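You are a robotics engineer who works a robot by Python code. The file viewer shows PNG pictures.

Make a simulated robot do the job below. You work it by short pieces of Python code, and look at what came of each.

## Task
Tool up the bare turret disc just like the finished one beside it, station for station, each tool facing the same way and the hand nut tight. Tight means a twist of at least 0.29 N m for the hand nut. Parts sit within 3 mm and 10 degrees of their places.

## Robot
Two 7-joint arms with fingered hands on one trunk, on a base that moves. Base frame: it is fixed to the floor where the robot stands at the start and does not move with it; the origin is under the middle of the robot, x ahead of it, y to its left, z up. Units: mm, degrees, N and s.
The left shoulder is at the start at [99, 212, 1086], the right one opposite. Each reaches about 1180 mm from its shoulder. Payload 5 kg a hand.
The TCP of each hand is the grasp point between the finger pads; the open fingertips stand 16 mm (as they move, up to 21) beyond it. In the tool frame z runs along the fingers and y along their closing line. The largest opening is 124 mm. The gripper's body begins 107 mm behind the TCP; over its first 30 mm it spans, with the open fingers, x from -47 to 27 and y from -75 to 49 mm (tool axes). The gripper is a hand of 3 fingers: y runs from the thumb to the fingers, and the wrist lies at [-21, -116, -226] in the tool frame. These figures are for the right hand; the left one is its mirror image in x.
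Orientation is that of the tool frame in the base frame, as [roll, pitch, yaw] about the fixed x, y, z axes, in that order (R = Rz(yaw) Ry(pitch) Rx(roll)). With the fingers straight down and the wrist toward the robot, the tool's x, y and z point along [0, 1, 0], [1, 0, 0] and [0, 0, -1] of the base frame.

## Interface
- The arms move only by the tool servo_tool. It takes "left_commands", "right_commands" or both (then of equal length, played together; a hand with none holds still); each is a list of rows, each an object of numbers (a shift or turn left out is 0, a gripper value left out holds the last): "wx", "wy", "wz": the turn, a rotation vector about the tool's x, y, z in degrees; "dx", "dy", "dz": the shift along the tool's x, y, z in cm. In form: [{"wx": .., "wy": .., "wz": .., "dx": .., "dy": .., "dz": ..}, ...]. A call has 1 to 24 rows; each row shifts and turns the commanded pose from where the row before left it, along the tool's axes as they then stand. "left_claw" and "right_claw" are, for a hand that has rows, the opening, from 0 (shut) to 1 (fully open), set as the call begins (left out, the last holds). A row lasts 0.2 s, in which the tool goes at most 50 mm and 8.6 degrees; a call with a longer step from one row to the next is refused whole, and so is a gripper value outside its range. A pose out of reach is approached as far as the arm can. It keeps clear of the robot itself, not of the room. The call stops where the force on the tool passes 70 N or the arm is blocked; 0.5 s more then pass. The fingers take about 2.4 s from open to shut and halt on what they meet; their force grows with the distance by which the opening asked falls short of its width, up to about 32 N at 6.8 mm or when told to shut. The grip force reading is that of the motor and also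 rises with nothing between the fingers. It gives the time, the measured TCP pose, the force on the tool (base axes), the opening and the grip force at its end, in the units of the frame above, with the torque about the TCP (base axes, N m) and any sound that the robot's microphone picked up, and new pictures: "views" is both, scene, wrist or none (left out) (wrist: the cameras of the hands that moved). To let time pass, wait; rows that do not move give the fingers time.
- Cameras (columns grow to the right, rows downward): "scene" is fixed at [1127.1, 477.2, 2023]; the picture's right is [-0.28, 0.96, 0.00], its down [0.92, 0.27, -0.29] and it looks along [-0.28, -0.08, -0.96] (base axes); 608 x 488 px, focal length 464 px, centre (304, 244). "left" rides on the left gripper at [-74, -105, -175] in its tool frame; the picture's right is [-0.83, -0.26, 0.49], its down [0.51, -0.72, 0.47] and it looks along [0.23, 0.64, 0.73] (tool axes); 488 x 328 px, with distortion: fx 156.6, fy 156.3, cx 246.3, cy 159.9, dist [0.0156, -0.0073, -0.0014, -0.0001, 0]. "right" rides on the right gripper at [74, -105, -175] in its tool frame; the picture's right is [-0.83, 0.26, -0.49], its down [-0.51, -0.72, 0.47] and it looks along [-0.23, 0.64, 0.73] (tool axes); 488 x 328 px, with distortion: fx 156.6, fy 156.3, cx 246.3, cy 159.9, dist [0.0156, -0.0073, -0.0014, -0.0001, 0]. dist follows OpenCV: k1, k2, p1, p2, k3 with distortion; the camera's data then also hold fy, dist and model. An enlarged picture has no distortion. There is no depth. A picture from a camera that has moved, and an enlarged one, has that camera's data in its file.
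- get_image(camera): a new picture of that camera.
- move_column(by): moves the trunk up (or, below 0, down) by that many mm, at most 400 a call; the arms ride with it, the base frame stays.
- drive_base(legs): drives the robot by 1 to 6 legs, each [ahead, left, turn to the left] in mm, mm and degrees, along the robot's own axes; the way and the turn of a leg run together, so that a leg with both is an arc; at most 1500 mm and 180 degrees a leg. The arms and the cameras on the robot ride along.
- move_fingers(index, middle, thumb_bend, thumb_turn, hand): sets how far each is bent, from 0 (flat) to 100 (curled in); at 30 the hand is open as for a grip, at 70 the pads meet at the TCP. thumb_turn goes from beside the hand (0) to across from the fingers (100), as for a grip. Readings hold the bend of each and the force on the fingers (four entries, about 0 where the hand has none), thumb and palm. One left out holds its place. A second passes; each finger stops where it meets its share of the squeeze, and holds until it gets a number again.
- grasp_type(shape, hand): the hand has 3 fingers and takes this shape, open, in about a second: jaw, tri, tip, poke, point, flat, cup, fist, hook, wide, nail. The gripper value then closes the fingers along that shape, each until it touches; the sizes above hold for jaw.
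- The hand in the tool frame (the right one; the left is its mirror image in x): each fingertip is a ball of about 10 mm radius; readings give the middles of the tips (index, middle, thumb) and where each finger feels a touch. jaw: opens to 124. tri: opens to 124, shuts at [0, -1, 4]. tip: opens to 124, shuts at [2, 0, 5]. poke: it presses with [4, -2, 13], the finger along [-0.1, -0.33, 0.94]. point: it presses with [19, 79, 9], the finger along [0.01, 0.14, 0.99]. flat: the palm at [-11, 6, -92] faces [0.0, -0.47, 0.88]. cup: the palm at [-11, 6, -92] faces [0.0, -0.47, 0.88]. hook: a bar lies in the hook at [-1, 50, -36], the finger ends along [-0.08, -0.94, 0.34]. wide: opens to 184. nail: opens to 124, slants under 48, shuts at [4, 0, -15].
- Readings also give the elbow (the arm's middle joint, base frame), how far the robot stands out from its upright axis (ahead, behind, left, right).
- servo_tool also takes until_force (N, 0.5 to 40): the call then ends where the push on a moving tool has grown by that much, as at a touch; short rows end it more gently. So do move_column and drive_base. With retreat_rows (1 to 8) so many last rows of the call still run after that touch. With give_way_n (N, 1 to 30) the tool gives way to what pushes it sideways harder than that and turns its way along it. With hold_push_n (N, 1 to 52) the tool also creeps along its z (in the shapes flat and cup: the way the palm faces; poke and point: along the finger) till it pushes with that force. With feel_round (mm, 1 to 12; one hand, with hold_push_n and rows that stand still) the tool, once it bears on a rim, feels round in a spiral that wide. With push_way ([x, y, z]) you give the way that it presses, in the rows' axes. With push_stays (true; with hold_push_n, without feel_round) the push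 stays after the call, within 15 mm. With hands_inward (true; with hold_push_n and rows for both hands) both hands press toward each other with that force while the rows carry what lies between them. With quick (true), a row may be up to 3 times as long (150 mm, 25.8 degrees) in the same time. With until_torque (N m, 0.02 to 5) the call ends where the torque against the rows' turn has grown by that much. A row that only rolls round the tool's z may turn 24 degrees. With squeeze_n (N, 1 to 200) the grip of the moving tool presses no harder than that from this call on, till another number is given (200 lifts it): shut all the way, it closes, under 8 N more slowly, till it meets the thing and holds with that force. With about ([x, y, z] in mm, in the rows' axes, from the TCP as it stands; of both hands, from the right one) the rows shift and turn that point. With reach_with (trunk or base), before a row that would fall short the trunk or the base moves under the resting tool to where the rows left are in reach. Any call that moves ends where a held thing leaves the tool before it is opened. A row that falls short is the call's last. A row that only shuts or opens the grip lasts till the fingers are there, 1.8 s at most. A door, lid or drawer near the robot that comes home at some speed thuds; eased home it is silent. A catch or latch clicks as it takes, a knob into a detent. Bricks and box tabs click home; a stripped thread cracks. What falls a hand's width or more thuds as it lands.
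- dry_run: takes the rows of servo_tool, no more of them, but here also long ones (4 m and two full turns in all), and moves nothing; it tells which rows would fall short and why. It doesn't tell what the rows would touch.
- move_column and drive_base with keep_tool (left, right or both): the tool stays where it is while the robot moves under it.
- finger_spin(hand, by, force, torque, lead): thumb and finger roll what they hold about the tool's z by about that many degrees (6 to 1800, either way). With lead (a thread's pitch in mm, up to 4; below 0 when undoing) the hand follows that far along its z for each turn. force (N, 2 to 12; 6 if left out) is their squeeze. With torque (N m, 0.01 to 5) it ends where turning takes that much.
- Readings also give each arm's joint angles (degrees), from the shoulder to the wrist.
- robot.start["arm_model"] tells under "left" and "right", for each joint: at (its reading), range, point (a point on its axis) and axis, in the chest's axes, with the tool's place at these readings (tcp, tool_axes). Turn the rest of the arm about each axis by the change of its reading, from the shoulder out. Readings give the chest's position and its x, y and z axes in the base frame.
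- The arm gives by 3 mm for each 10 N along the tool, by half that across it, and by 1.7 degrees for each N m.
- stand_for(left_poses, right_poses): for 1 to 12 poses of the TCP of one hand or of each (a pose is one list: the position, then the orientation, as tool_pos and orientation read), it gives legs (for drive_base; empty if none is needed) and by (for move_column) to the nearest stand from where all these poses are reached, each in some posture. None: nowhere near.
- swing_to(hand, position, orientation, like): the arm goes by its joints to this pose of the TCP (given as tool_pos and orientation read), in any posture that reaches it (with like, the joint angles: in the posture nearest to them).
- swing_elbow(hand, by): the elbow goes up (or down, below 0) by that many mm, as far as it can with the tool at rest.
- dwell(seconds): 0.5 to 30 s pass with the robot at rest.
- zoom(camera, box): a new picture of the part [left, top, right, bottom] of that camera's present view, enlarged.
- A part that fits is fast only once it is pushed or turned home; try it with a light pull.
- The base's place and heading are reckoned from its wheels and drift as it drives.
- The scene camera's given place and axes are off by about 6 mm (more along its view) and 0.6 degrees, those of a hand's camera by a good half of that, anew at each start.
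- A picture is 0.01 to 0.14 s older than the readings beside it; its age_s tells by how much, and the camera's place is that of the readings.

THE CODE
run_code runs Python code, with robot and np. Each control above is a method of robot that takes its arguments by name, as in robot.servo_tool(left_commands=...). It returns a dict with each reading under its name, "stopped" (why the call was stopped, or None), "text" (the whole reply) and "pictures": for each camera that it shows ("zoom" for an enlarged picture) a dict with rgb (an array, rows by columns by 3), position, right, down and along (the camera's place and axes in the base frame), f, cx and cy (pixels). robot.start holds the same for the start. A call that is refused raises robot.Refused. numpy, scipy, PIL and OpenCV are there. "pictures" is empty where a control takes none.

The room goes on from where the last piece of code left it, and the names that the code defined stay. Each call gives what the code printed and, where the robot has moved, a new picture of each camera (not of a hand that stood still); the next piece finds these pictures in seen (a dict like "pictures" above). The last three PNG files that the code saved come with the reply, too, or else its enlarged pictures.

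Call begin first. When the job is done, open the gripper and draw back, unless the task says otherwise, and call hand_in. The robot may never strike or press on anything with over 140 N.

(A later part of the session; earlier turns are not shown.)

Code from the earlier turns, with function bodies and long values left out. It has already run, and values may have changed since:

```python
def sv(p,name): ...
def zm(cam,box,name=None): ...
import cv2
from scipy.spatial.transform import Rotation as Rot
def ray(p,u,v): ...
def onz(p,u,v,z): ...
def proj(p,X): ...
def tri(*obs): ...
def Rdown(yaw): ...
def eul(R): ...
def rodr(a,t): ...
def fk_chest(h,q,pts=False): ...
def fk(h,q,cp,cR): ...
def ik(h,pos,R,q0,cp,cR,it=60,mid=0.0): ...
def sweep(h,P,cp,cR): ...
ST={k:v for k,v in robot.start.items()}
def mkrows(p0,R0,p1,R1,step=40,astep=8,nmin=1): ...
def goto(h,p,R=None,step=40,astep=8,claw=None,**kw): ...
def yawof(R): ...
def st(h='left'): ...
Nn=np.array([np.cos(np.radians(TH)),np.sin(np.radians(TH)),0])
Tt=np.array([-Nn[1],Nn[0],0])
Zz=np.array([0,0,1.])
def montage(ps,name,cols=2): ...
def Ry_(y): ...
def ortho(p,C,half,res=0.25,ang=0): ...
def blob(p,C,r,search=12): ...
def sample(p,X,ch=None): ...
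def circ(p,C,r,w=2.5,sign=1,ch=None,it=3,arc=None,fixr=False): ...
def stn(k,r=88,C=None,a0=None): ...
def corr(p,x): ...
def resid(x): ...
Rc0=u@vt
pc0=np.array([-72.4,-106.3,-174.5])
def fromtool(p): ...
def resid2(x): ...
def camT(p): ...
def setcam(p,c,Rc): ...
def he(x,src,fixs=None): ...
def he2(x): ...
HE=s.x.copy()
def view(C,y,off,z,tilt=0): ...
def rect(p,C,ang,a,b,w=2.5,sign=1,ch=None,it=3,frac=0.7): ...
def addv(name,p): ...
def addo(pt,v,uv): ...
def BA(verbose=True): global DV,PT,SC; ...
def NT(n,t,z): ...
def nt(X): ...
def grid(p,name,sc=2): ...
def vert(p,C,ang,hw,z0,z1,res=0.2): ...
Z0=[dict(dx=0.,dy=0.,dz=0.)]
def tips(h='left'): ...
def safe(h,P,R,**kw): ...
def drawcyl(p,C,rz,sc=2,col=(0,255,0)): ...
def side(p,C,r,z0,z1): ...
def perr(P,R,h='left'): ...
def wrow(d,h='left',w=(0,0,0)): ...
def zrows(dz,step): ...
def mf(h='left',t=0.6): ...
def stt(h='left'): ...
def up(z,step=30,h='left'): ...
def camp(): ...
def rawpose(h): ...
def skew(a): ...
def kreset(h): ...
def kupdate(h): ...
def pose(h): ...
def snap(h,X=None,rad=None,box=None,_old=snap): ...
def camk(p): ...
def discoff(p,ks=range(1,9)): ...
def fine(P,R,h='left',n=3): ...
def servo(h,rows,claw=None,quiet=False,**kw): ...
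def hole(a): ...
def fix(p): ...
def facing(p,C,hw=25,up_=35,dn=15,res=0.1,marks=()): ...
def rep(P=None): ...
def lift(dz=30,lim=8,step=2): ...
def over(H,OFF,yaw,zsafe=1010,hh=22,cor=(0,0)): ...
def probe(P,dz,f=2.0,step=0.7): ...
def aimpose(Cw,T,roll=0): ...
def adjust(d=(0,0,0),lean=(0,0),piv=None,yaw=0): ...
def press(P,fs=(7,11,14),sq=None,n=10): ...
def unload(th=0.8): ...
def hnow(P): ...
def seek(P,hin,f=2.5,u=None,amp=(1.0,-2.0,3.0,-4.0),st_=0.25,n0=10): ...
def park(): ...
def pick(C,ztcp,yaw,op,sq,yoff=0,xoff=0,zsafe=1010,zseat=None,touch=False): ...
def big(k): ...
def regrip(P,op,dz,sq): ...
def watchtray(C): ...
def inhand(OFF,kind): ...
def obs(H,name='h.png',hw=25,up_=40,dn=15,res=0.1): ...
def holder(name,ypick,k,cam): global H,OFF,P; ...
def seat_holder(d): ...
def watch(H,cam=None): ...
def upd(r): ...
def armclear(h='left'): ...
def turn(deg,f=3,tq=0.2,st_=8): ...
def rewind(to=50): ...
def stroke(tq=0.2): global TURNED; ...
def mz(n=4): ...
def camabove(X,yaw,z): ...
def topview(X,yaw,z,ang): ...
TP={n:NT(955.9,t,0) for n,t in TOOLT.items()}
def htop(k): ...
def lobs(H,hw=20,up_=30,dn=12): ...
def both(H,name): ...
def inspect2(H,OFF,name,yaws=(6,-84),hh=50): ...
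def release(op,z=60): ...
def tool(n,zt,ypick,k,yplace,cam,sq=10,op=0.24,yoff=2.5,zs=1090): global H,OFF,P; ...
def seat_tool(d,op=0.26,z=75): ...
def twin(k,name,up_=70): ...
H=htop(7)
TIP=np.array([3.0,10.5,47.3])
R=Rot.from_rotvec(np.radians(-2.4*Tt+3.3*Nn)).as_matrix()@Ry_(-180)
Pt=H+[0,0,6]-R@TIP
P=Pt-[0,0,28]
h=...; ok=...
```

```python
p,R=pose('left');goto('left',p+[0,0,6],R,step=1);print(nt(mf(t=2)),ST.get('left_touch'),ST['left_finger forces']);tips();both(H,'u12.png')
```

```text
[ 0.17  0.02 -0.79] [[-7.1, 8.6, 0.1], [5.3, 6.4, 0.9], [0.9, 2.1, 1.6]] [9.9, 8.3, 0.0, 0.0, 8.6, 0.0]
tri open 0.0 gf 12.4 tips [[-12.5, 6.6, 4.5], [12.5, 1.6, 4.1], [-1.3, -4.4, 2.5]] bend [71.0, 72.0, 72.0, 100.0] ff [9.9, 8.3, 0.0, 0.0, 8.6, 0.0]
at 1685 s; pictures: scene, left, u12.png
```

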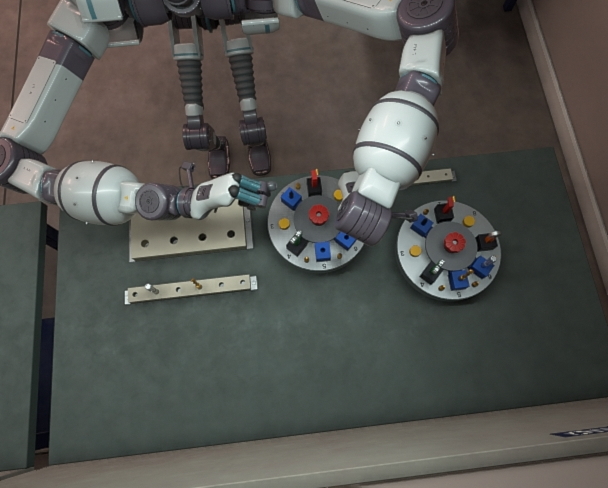

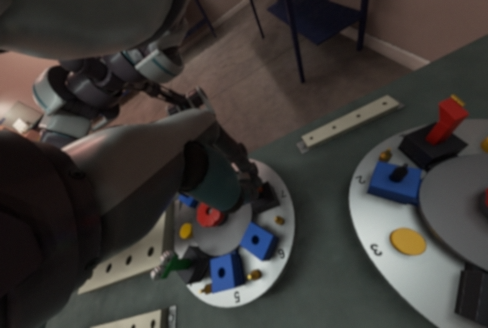

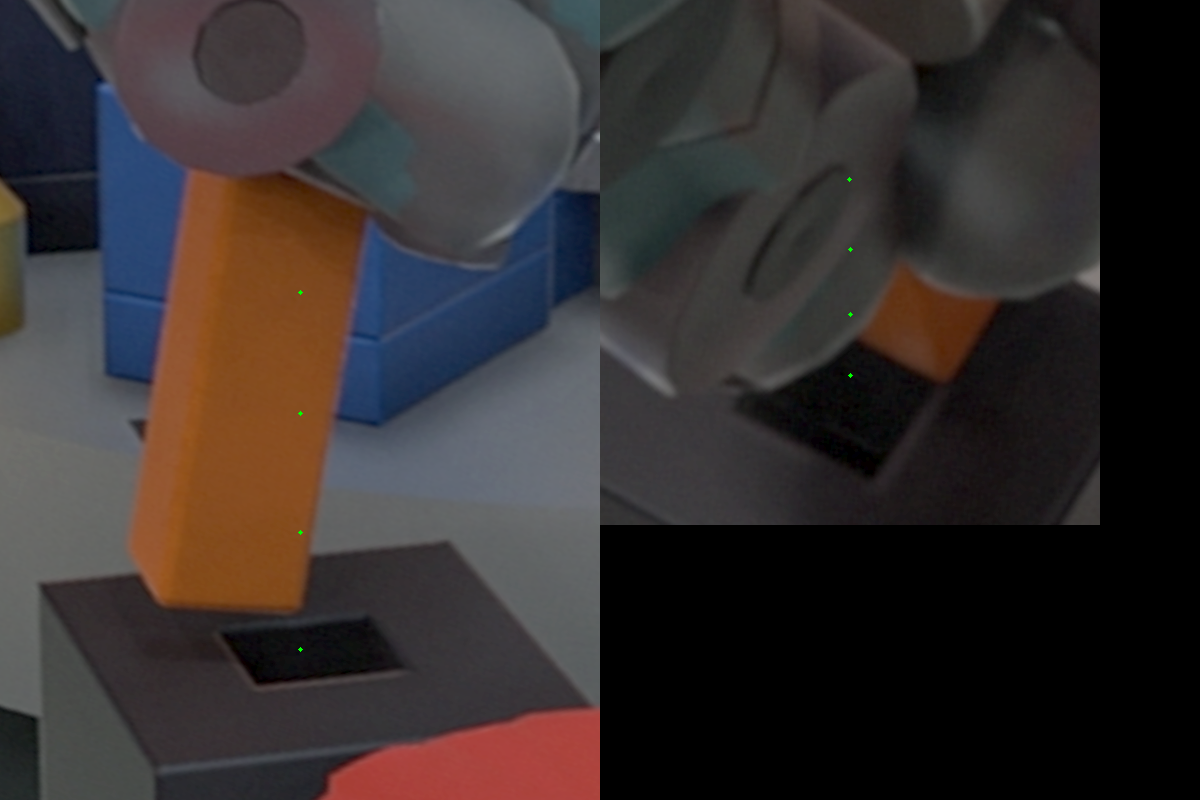

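```python
servo('left',Z0*4,0.0,squeeze_n=7);print(ST['left_finger forces'])
TIP=np.array([3.0,18.4,46.]);servo('left',zrows(3,1));adjust((7.7,-1.7,0),(8.7,0),TIP);mf(t=1.5);st();print(ST.get('left_touch'));both(H,'u13.png')
```

```text
[11.9, 10.2, 0.0, 0.1, 5.0, 0.1]
left pos [707.05 474.74 991.43] yaw -153.6 z [0.151, 0.128, -0.98] F [-0.1, -0.2, -0.8] M [0.01, -0.01, -0.02] open 0.0 gf 7.0 q [158.5, 49.7, -119.7, 89.1, 124.6, -108.6, -139.8] elb [347.3, 526.3, 1246.7] t 1689.4
[[-6.1, 9.8, 0.1], [5.3, 6.4, 0.9], [0.0, 2.1, 0.9]]
at 1689 s; pictures: scene, left, u13.png
```

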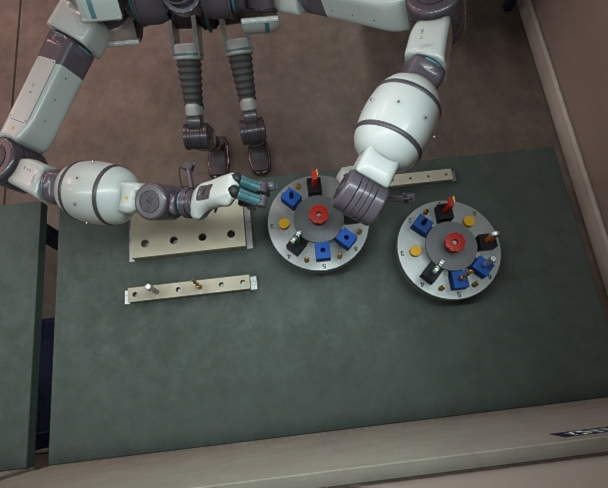

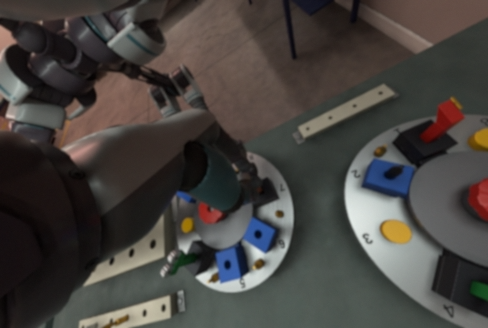

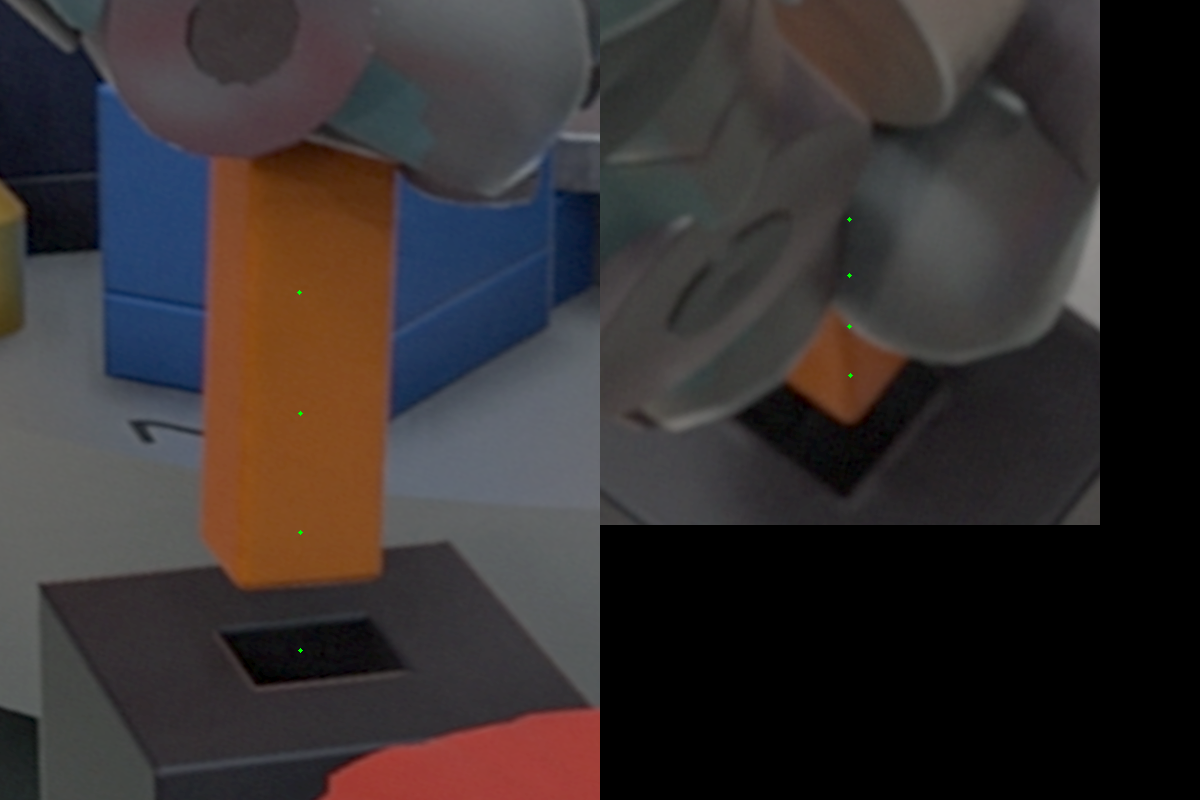

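```python
def frames(H):
    out=[]
    p,R=pose('right');c1=p+R@np.array([74,-105,-175.]);p,R=pose('left');c2=p+R@(pc0+Rc0@HE[:3])
    for c in (c1,c2):
        d=H-c;d/=np.linalg.norm(d);ex=np.cross(d,Zz);ex/=np.linalg.norm(ex);out+=[ex,np.cross(ex,d)]
    return np.array(out)
def solve(H,d1,d2,near1=None,near2=None,res=0.08):
    """d = (shank - hole) in px (right, down) in observer and left views; near = corner signs (n,t) if a single corner was used"""
    A=frames(H);b=np.array([d1[0],-d1[1],d2[0],-d2[1]])*res
    if near1: b[:2]+=A[:2]@NT(*near1,0)*0.6
    if near2: b[2:]+=A[2:]@NT(*near2,0)*0.6
    o,r,_,_=np.linalg.lstsq(A,b,rcond=None);print('offset',nt(o),'resid',A@o-b);return nt(o)
o=solve(H,(291.5-313.5,(535+574)/2-(632+671)/2),(848-846,426-497),near2=(1,1))
```

```text
offset [-1.75 -0.81  8.77] resid [ 0.27 -0.06  0.23  0.15]
at 1689 s; pictures: none, as the robot has not moved
```

```python
adjust((1.9,1.0,-3),(1.4,0),TIP+[0,1.3,0]);adjust((0,0,-3.3));mf(t=1);print(ST.get('left_touch'));both(H,'u14.png')
```

```text
[[-7.4, 9.2, -0.8], [4.0, 8.1, 0.3], [1.2, 1.4, 1.4]]
at 1691 s; pictures: scene, left, u14.png
```

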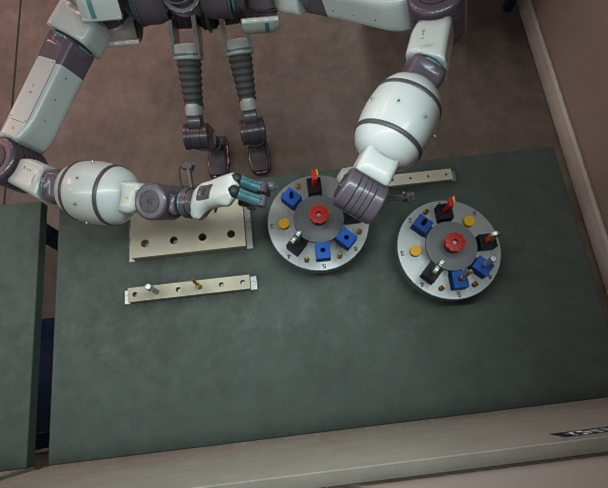

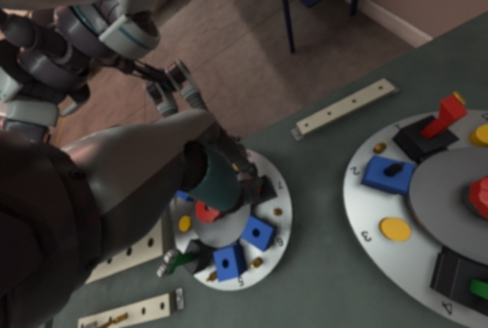

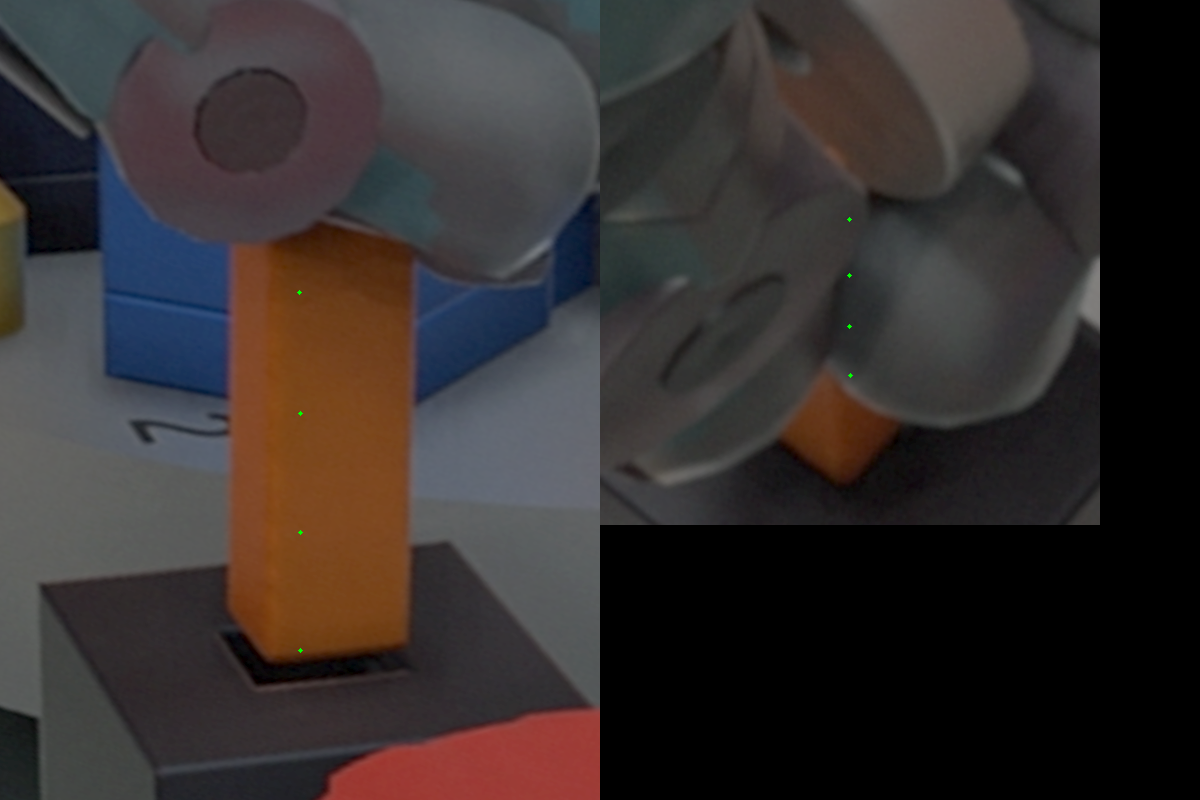

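```python
def lobs2(H):
    a=snap('left',H,8);q=camk(a);q['fixed']=True
    im=facing(q,H-[0,0,2.2],12,6,14,0.04).astype(float);im=cv2.GaussianBlur(im,(0,0),2)
    return np.clip((im-8)*3.2,0,255).astype(np.uint8)
montage([lobs2(H)],'u15.png',1)
```

```text
at 1691 s; pictures: u15.png
```

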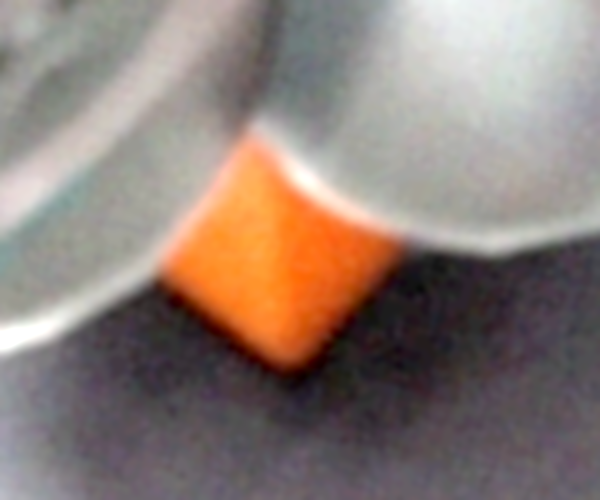

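```python
o=solve(H,(5,-23),(-1.5,-5.5),near2=(0.7,0.7))
adjust((-o[0],-o[1],0));mf();i1=obs(H,None,hw=24,up_=35,dn=12,res=0.08);i2=lobs2(H);montage([i1,i2],'u16.png')
```

```text
offset [0.61 0.5  1.71] resid [ 0.06 -0.01  0.05  0.03]
at 1692 s; pictures: scene, u16.png
```

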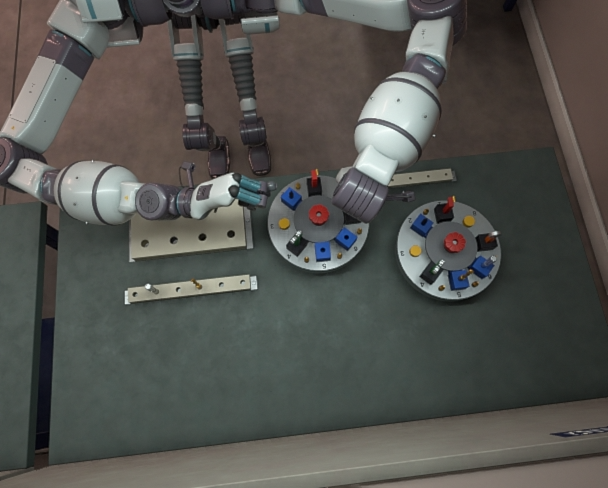

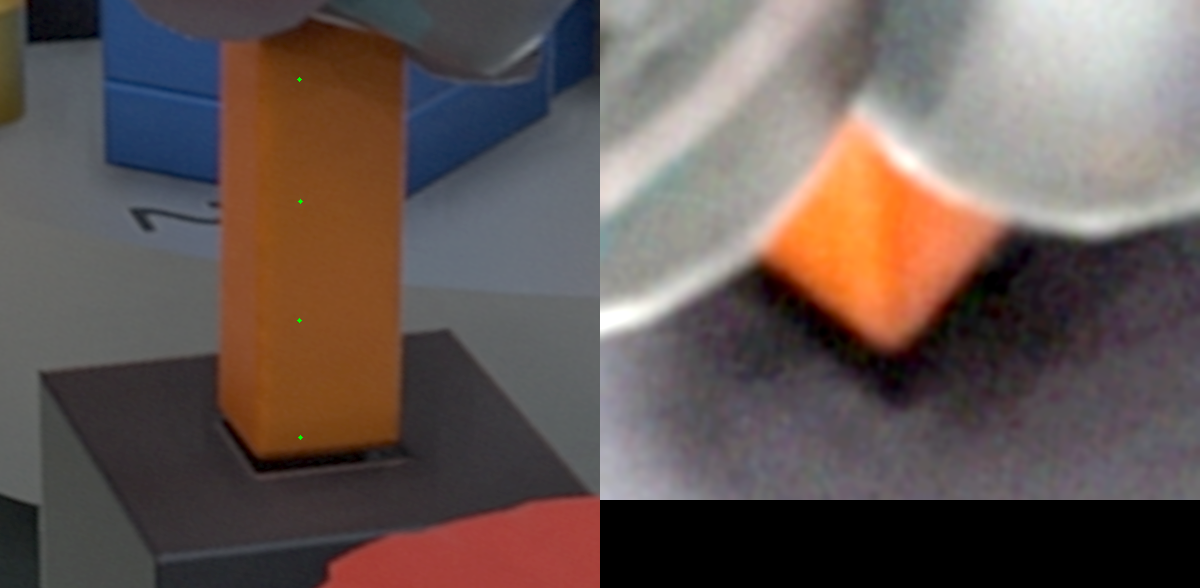

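```python
o=solve(H,(-4.5,-16.5),(-4,-21),near2=(0.7,0.7))
adjust((-0.8*o[0],-0.8*o[1],0));mf();z0=pose('left')[0][2]
def vdown(dz,f=1.5,step=0.5):
    n=int(np.ceil(dz/step));row=wrow([0,0,-dz/n])
    for i in range(0,n,24):
        r=servo('left',[row]*min(24,n-i),until_force=f,quiet=True)
        if r['stopped']:break
    print('down %.1f'%(z0-pose('left')[0][2]),bool(r['stopped']),nt(mf()),ST.get('left_touch'));return bool(r['stopped'])
s_=vdown(5,1.5,0.4);both(H,'u17.png')
```

```text
offset [-0.37 -0.54  1.63] resid [ 0.14 -0.03  0.12  0.07]
down 5.0 False [ 0.2  -0.3  -1.48] [[-6.9, 10.4, 0.1], [4.7, 7.7, 0.3], [1.6, 1.3, 0.9]]
at 1697 s; pictures: scene, left, u17.png
```

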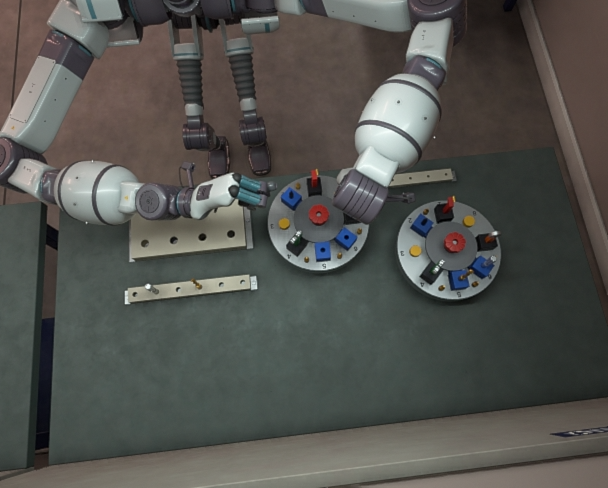

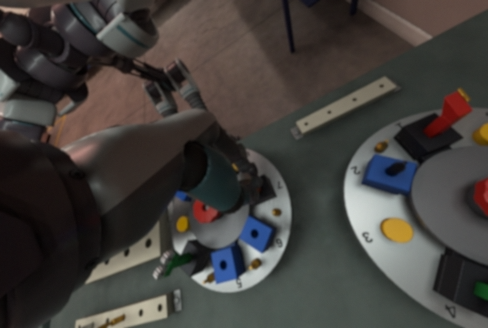

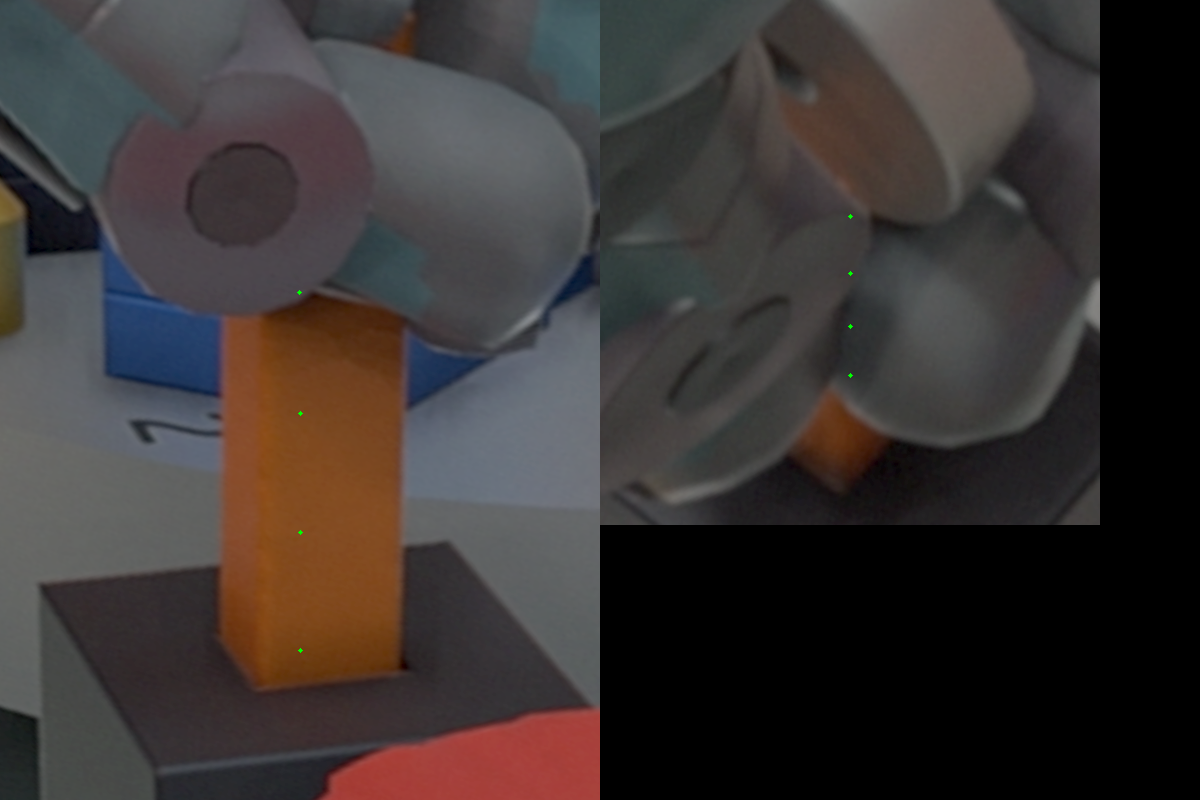

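```python
s_=vdown(25,3.5,0.7);i1=obs(H,None,hw=35,up_=70,dn=12,res=0.12)
if z0-pose('left')[0][2]>22:
    servo('left',Z0*5,0.3);print(nt(mf()),ST['left_finger forces'],ST.get('left_touch'));i2=obs(H,None,hw=35,up_=70,dn=12,res=0.12);montage([i1,i2],'u18.png')
else: montage([i1],'u18.png',1)
```

```text
down 26.0 True [0.35 0.07 1.08] [[-6.5, 8.9, 0.4], [5.2, 6.6, 0.2], [1.0, 1.0, 0.7]]
[0.03 0.07 0.09] [0.0, 0.0, 0.0, 0.1, 0.0, 0.0] None
at 1709 s; pictures: scene, left, u18.png
```

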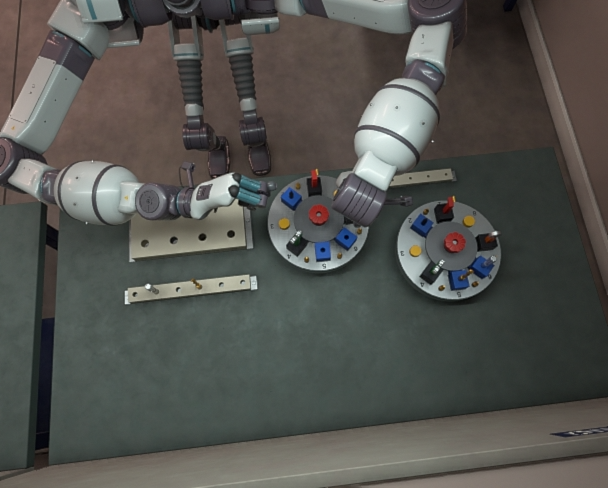

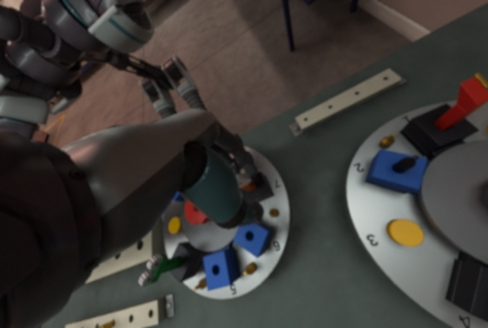

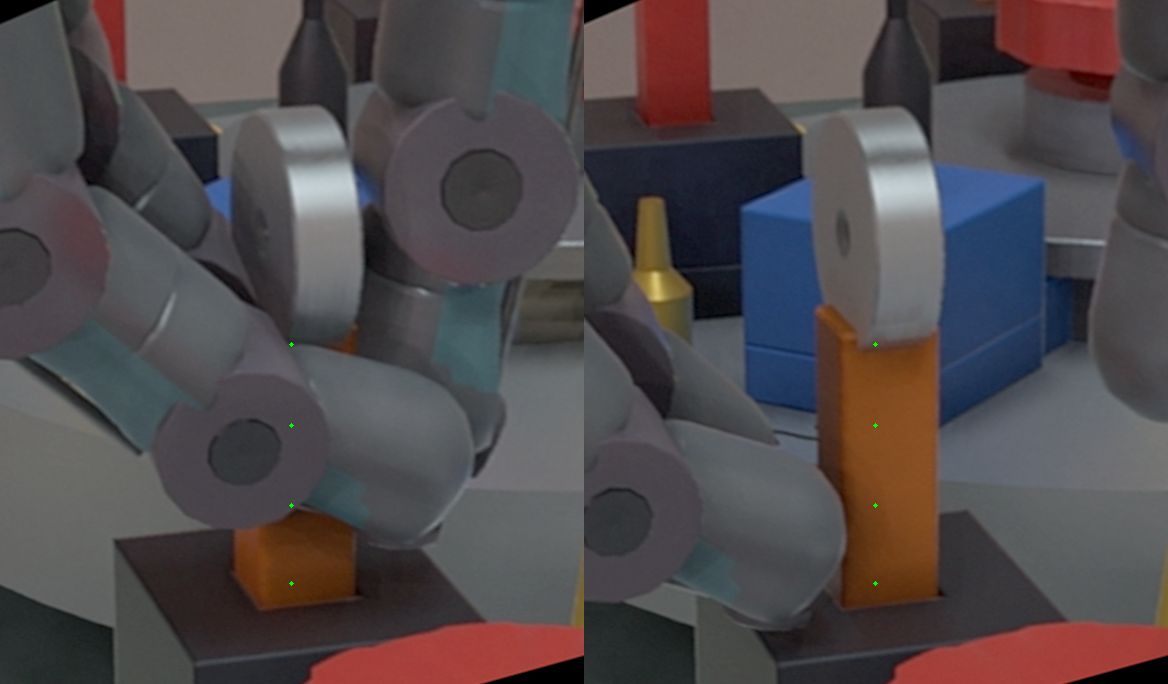

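```python
p,R=pose('left');goto('left',p+NT(-6,0,2),R,step=2,until_force=2);p,R=pose('left');r=goto('left',p+[0,0,72],R,step=6,until_force=3);stt()
p,R=pose('left');ok=safe('left',p+[0,0,25],Ry_(-130),step=10);ok=ok and safe('left',NT(850,60,1100),Ry_(-90));mf()
ims=twin(7,None)
if ok:
    park();OFF=pick(TP['reamer'],888,-90,0.24,8,yoff=2.5,zseat=867,zsafe=1100);print(OFF)
    lift(28,6);tips()
montage(ims,'u19.png')
```

```text
ntz [ 829.24  162.43 1033.04] yaw -176.5 tilt [12.18  3.31] F [-0.47  0.42 -0.3 ] M [-0.   -0.03  0.01] open 38.2 gf 0.1 t 1713.4
grip F [ 0.13 -0.05  0.35] [-0.15  0.25 -0.05] touch [[-5.4, 5.5, 3.6], [6.3, 7.0, 4.1], [1.0, -2.0, 3.3]] [4.1, 5.2, 0.0, 0.0, 5.2, 0.0] open 3.1
[ 0.04  2.03 20.98]
lifted; touch [[-4.5, 4.8, 4.0], [5.7, 6.3, 4.5], [1.0, -2.6, 2.9]] [4.1, 5.4, 0.0, 0.0, 5.1, 0.0] F [-0.38  0.18 -0.53]
tri open 3.1 gf 8.4 tips [[-12.6, 7.3, 3.6], [13.8, 10.6, 4.2], [-0.9, -10.5, 3.0]] bend [71.0, 70.0, 69.0, 100.0] ff [4.0, 5.4, 0.0, 0.0, 5.1, 0.0]
at 1739 s; pictures: scene, right, left, u19.png
```

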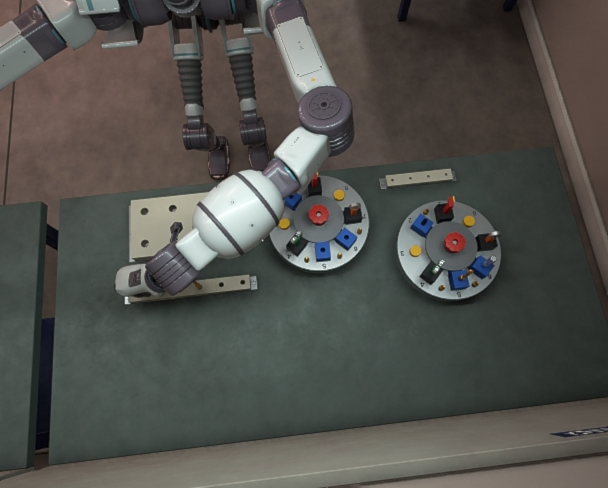

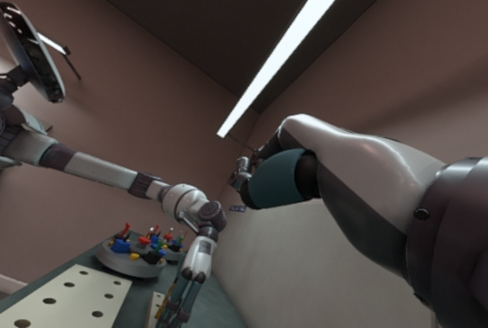

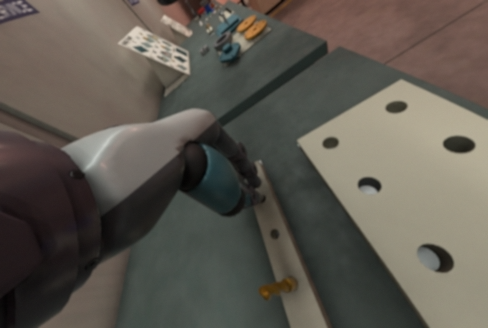

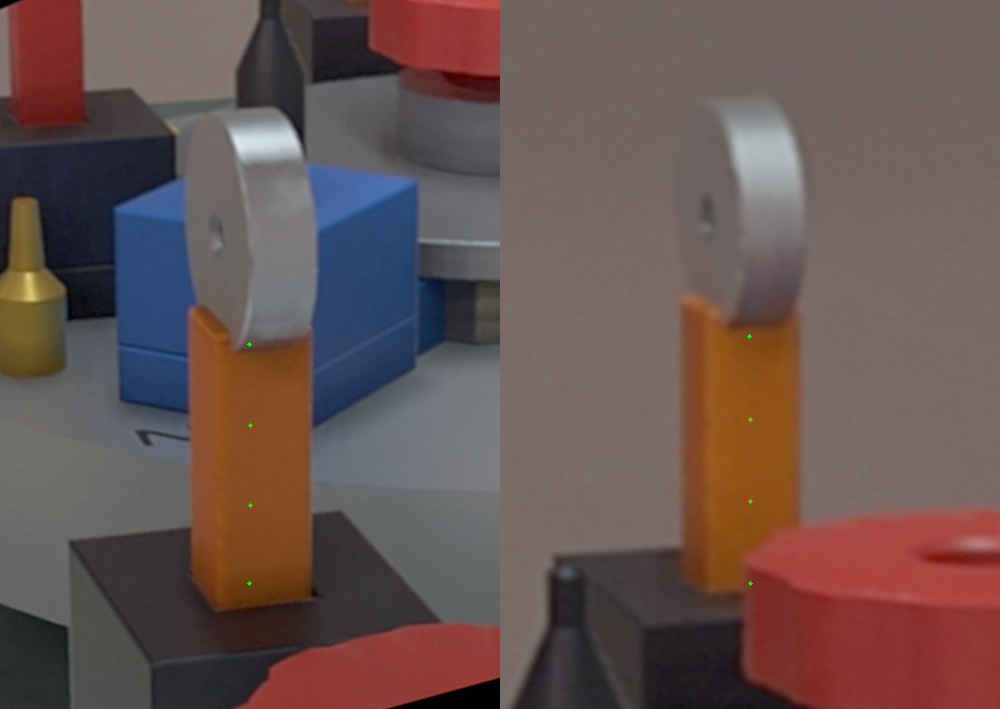

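```python
up(1100,20);H=htop(6);p,R=pose('left')
ok=safe('left',(p+H)/2*[1,1,0]+[0,0,1100],Ry_(-20))
P=over(H,OFF,45,1100,26);watch(H,NT(985,-240,1070));print(ST.get('left_touch'))
def both(H,name): montage([obs(H,None,hw=24,up_=62,dn=12,res=0.08),lobs(H)],name)
both(H,'v1.png')
```

```text
[[-5.1, 5.2, 3.7], [5.6, 6.9, 3.9], [0.2, -1.4, 2.9]]
at 1756 s; pictures: scene, right, left, v1.png
```

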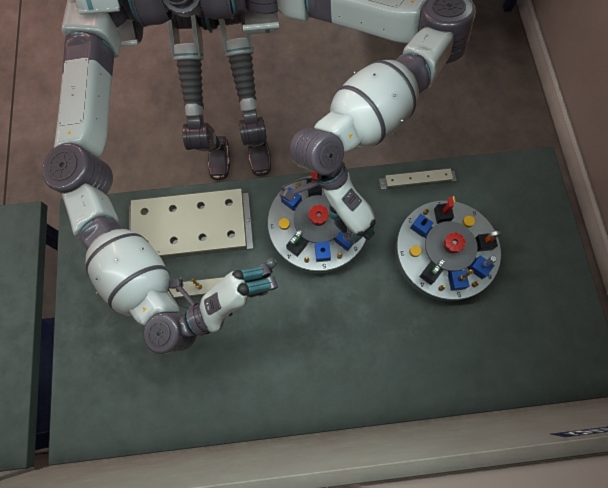

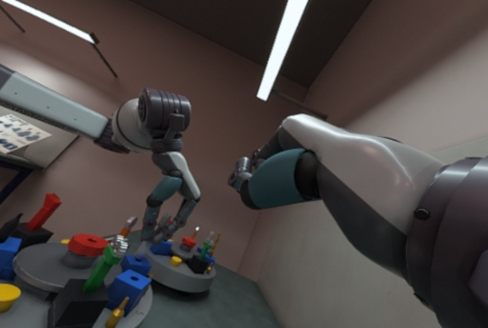

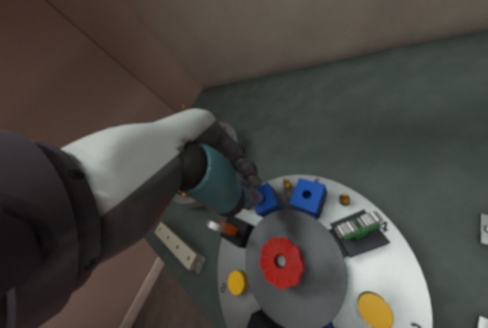

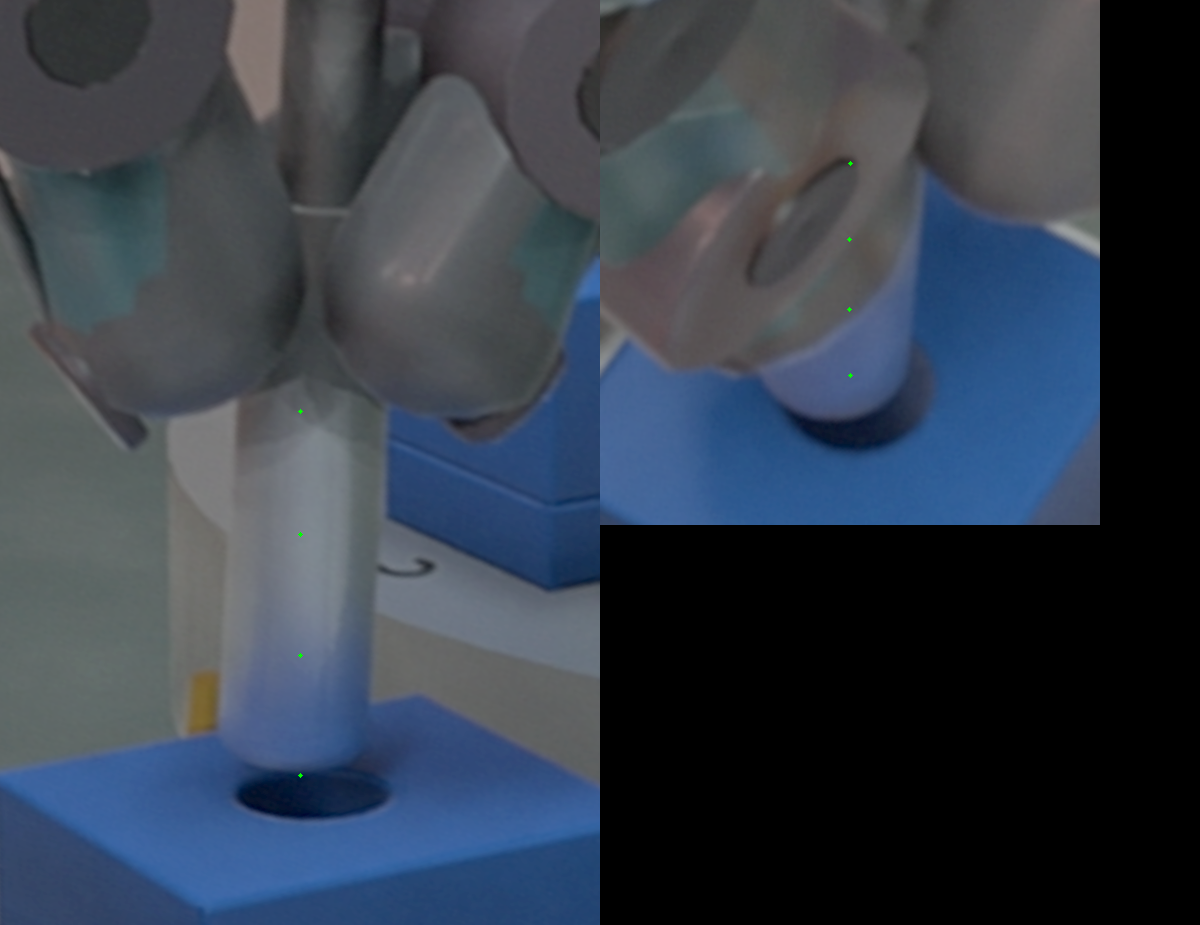

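```python
o=solve(H,(292-313,752-794),(837-859,362-387))
adjust((-o[0],-o[1],-(o[2]-2.0)),(2.7,3.5),OFF+[0,-2,22]);mf(t=1);both(H,'v2.png')
```

```text
offset [-1.77  0.69  3.22] resid [ 0.14  0.05 -0.12 -0.09]
at 1758 s; pictures: scene, left, v2.png
```

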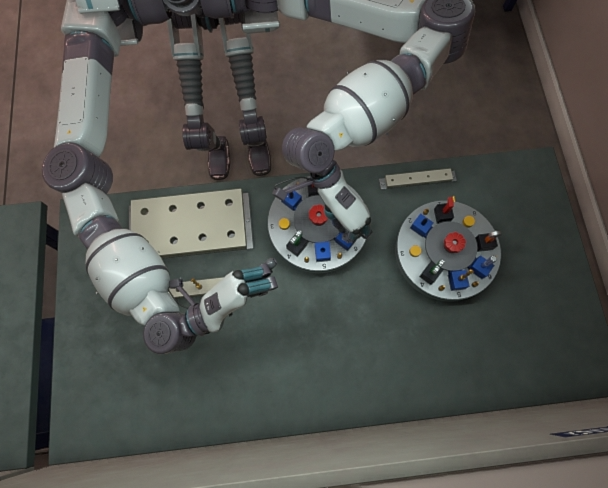

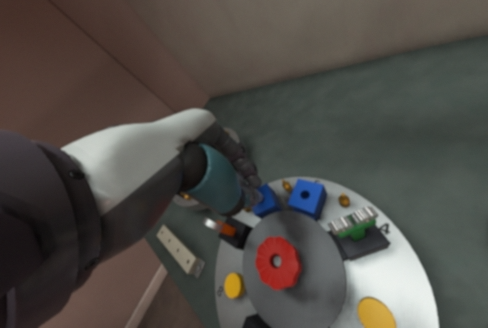

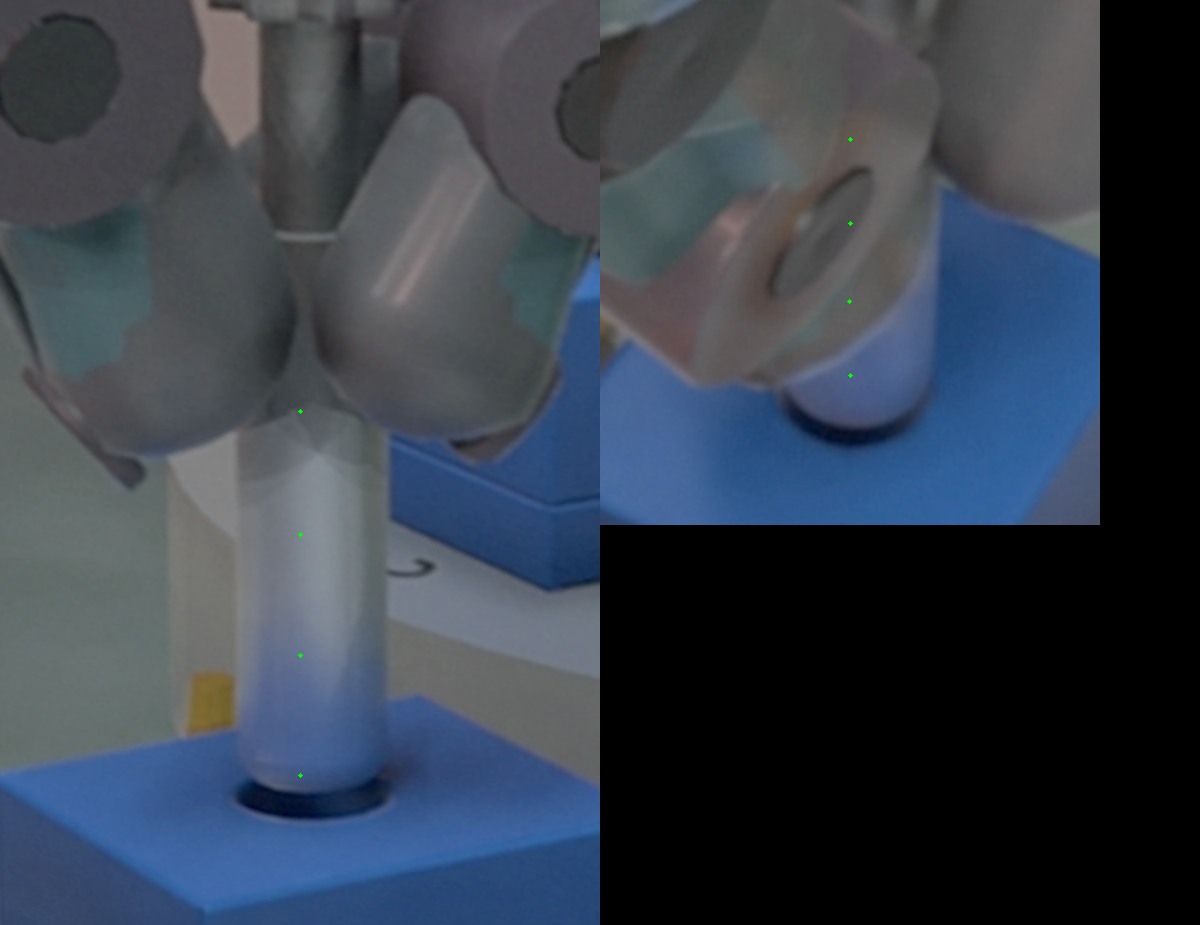

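```python
print(pose('left'))
```

```text
(array([765.19, 468.08, 980.11]), array([[-0.93,  0.38,  0.02],
       [ 0.38,  0.92,  0.07],
       [ 0.01,  0.08, -1.  ]]))
at 1758 s; pictures: none, as the robot has not moved
```

```python
z0=pose('left')[0][2]
s=vdown(5,1.5,0.4)
both(H,'ream_in1.png')
```

```text
down 5.1 False [-0.36 -0.16 -1.01] [[-4.4, 5.3, 3.8], [6.0, 7.7, 4.3], [-0.6, -2.3, 3.4]]
at 1761 s; pictures: scene, left, ream_in1.png
```

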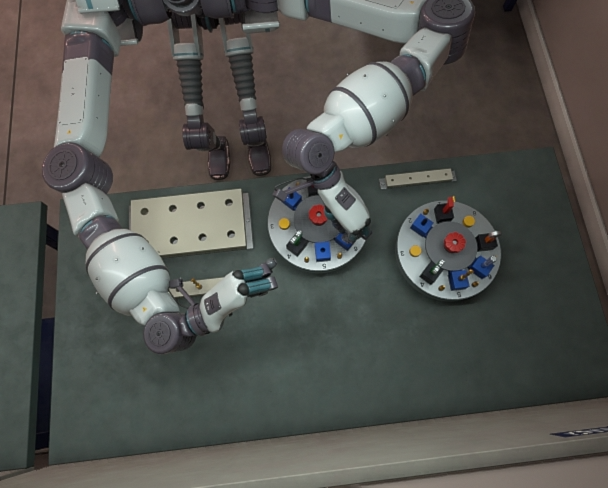

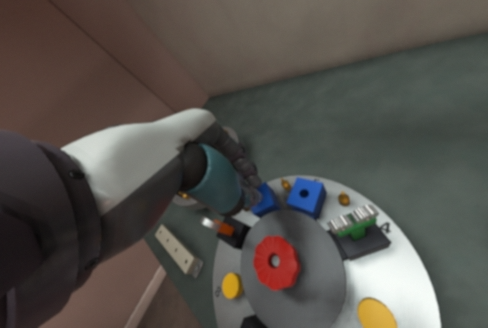

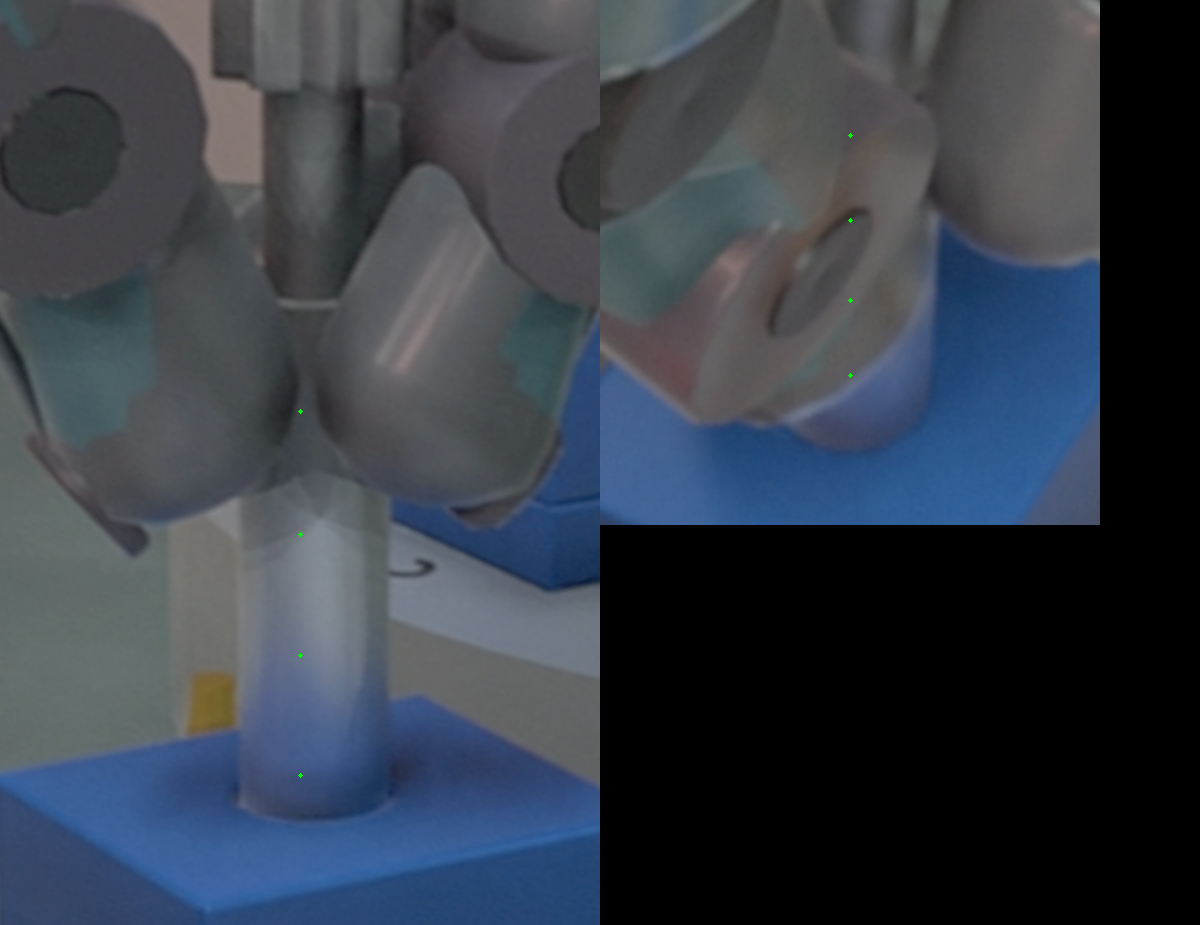

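```python
s=vdown(25,3.5,0.7)
print(ST['left_finger forces'])
both(H,'ream_in2.png')
```

```text
down 26.1 True [1.05 0.97 0.47] [[-4.9, 4.1, 3.9], [5.5, 7.2, 3.8], [0.3, -1.8, 3.4]]
[4.8, 6.4, 0.1, 0.0, 4.8, 0.1]
at 1769 s; pictures: scene, left, ream_in2.png
```

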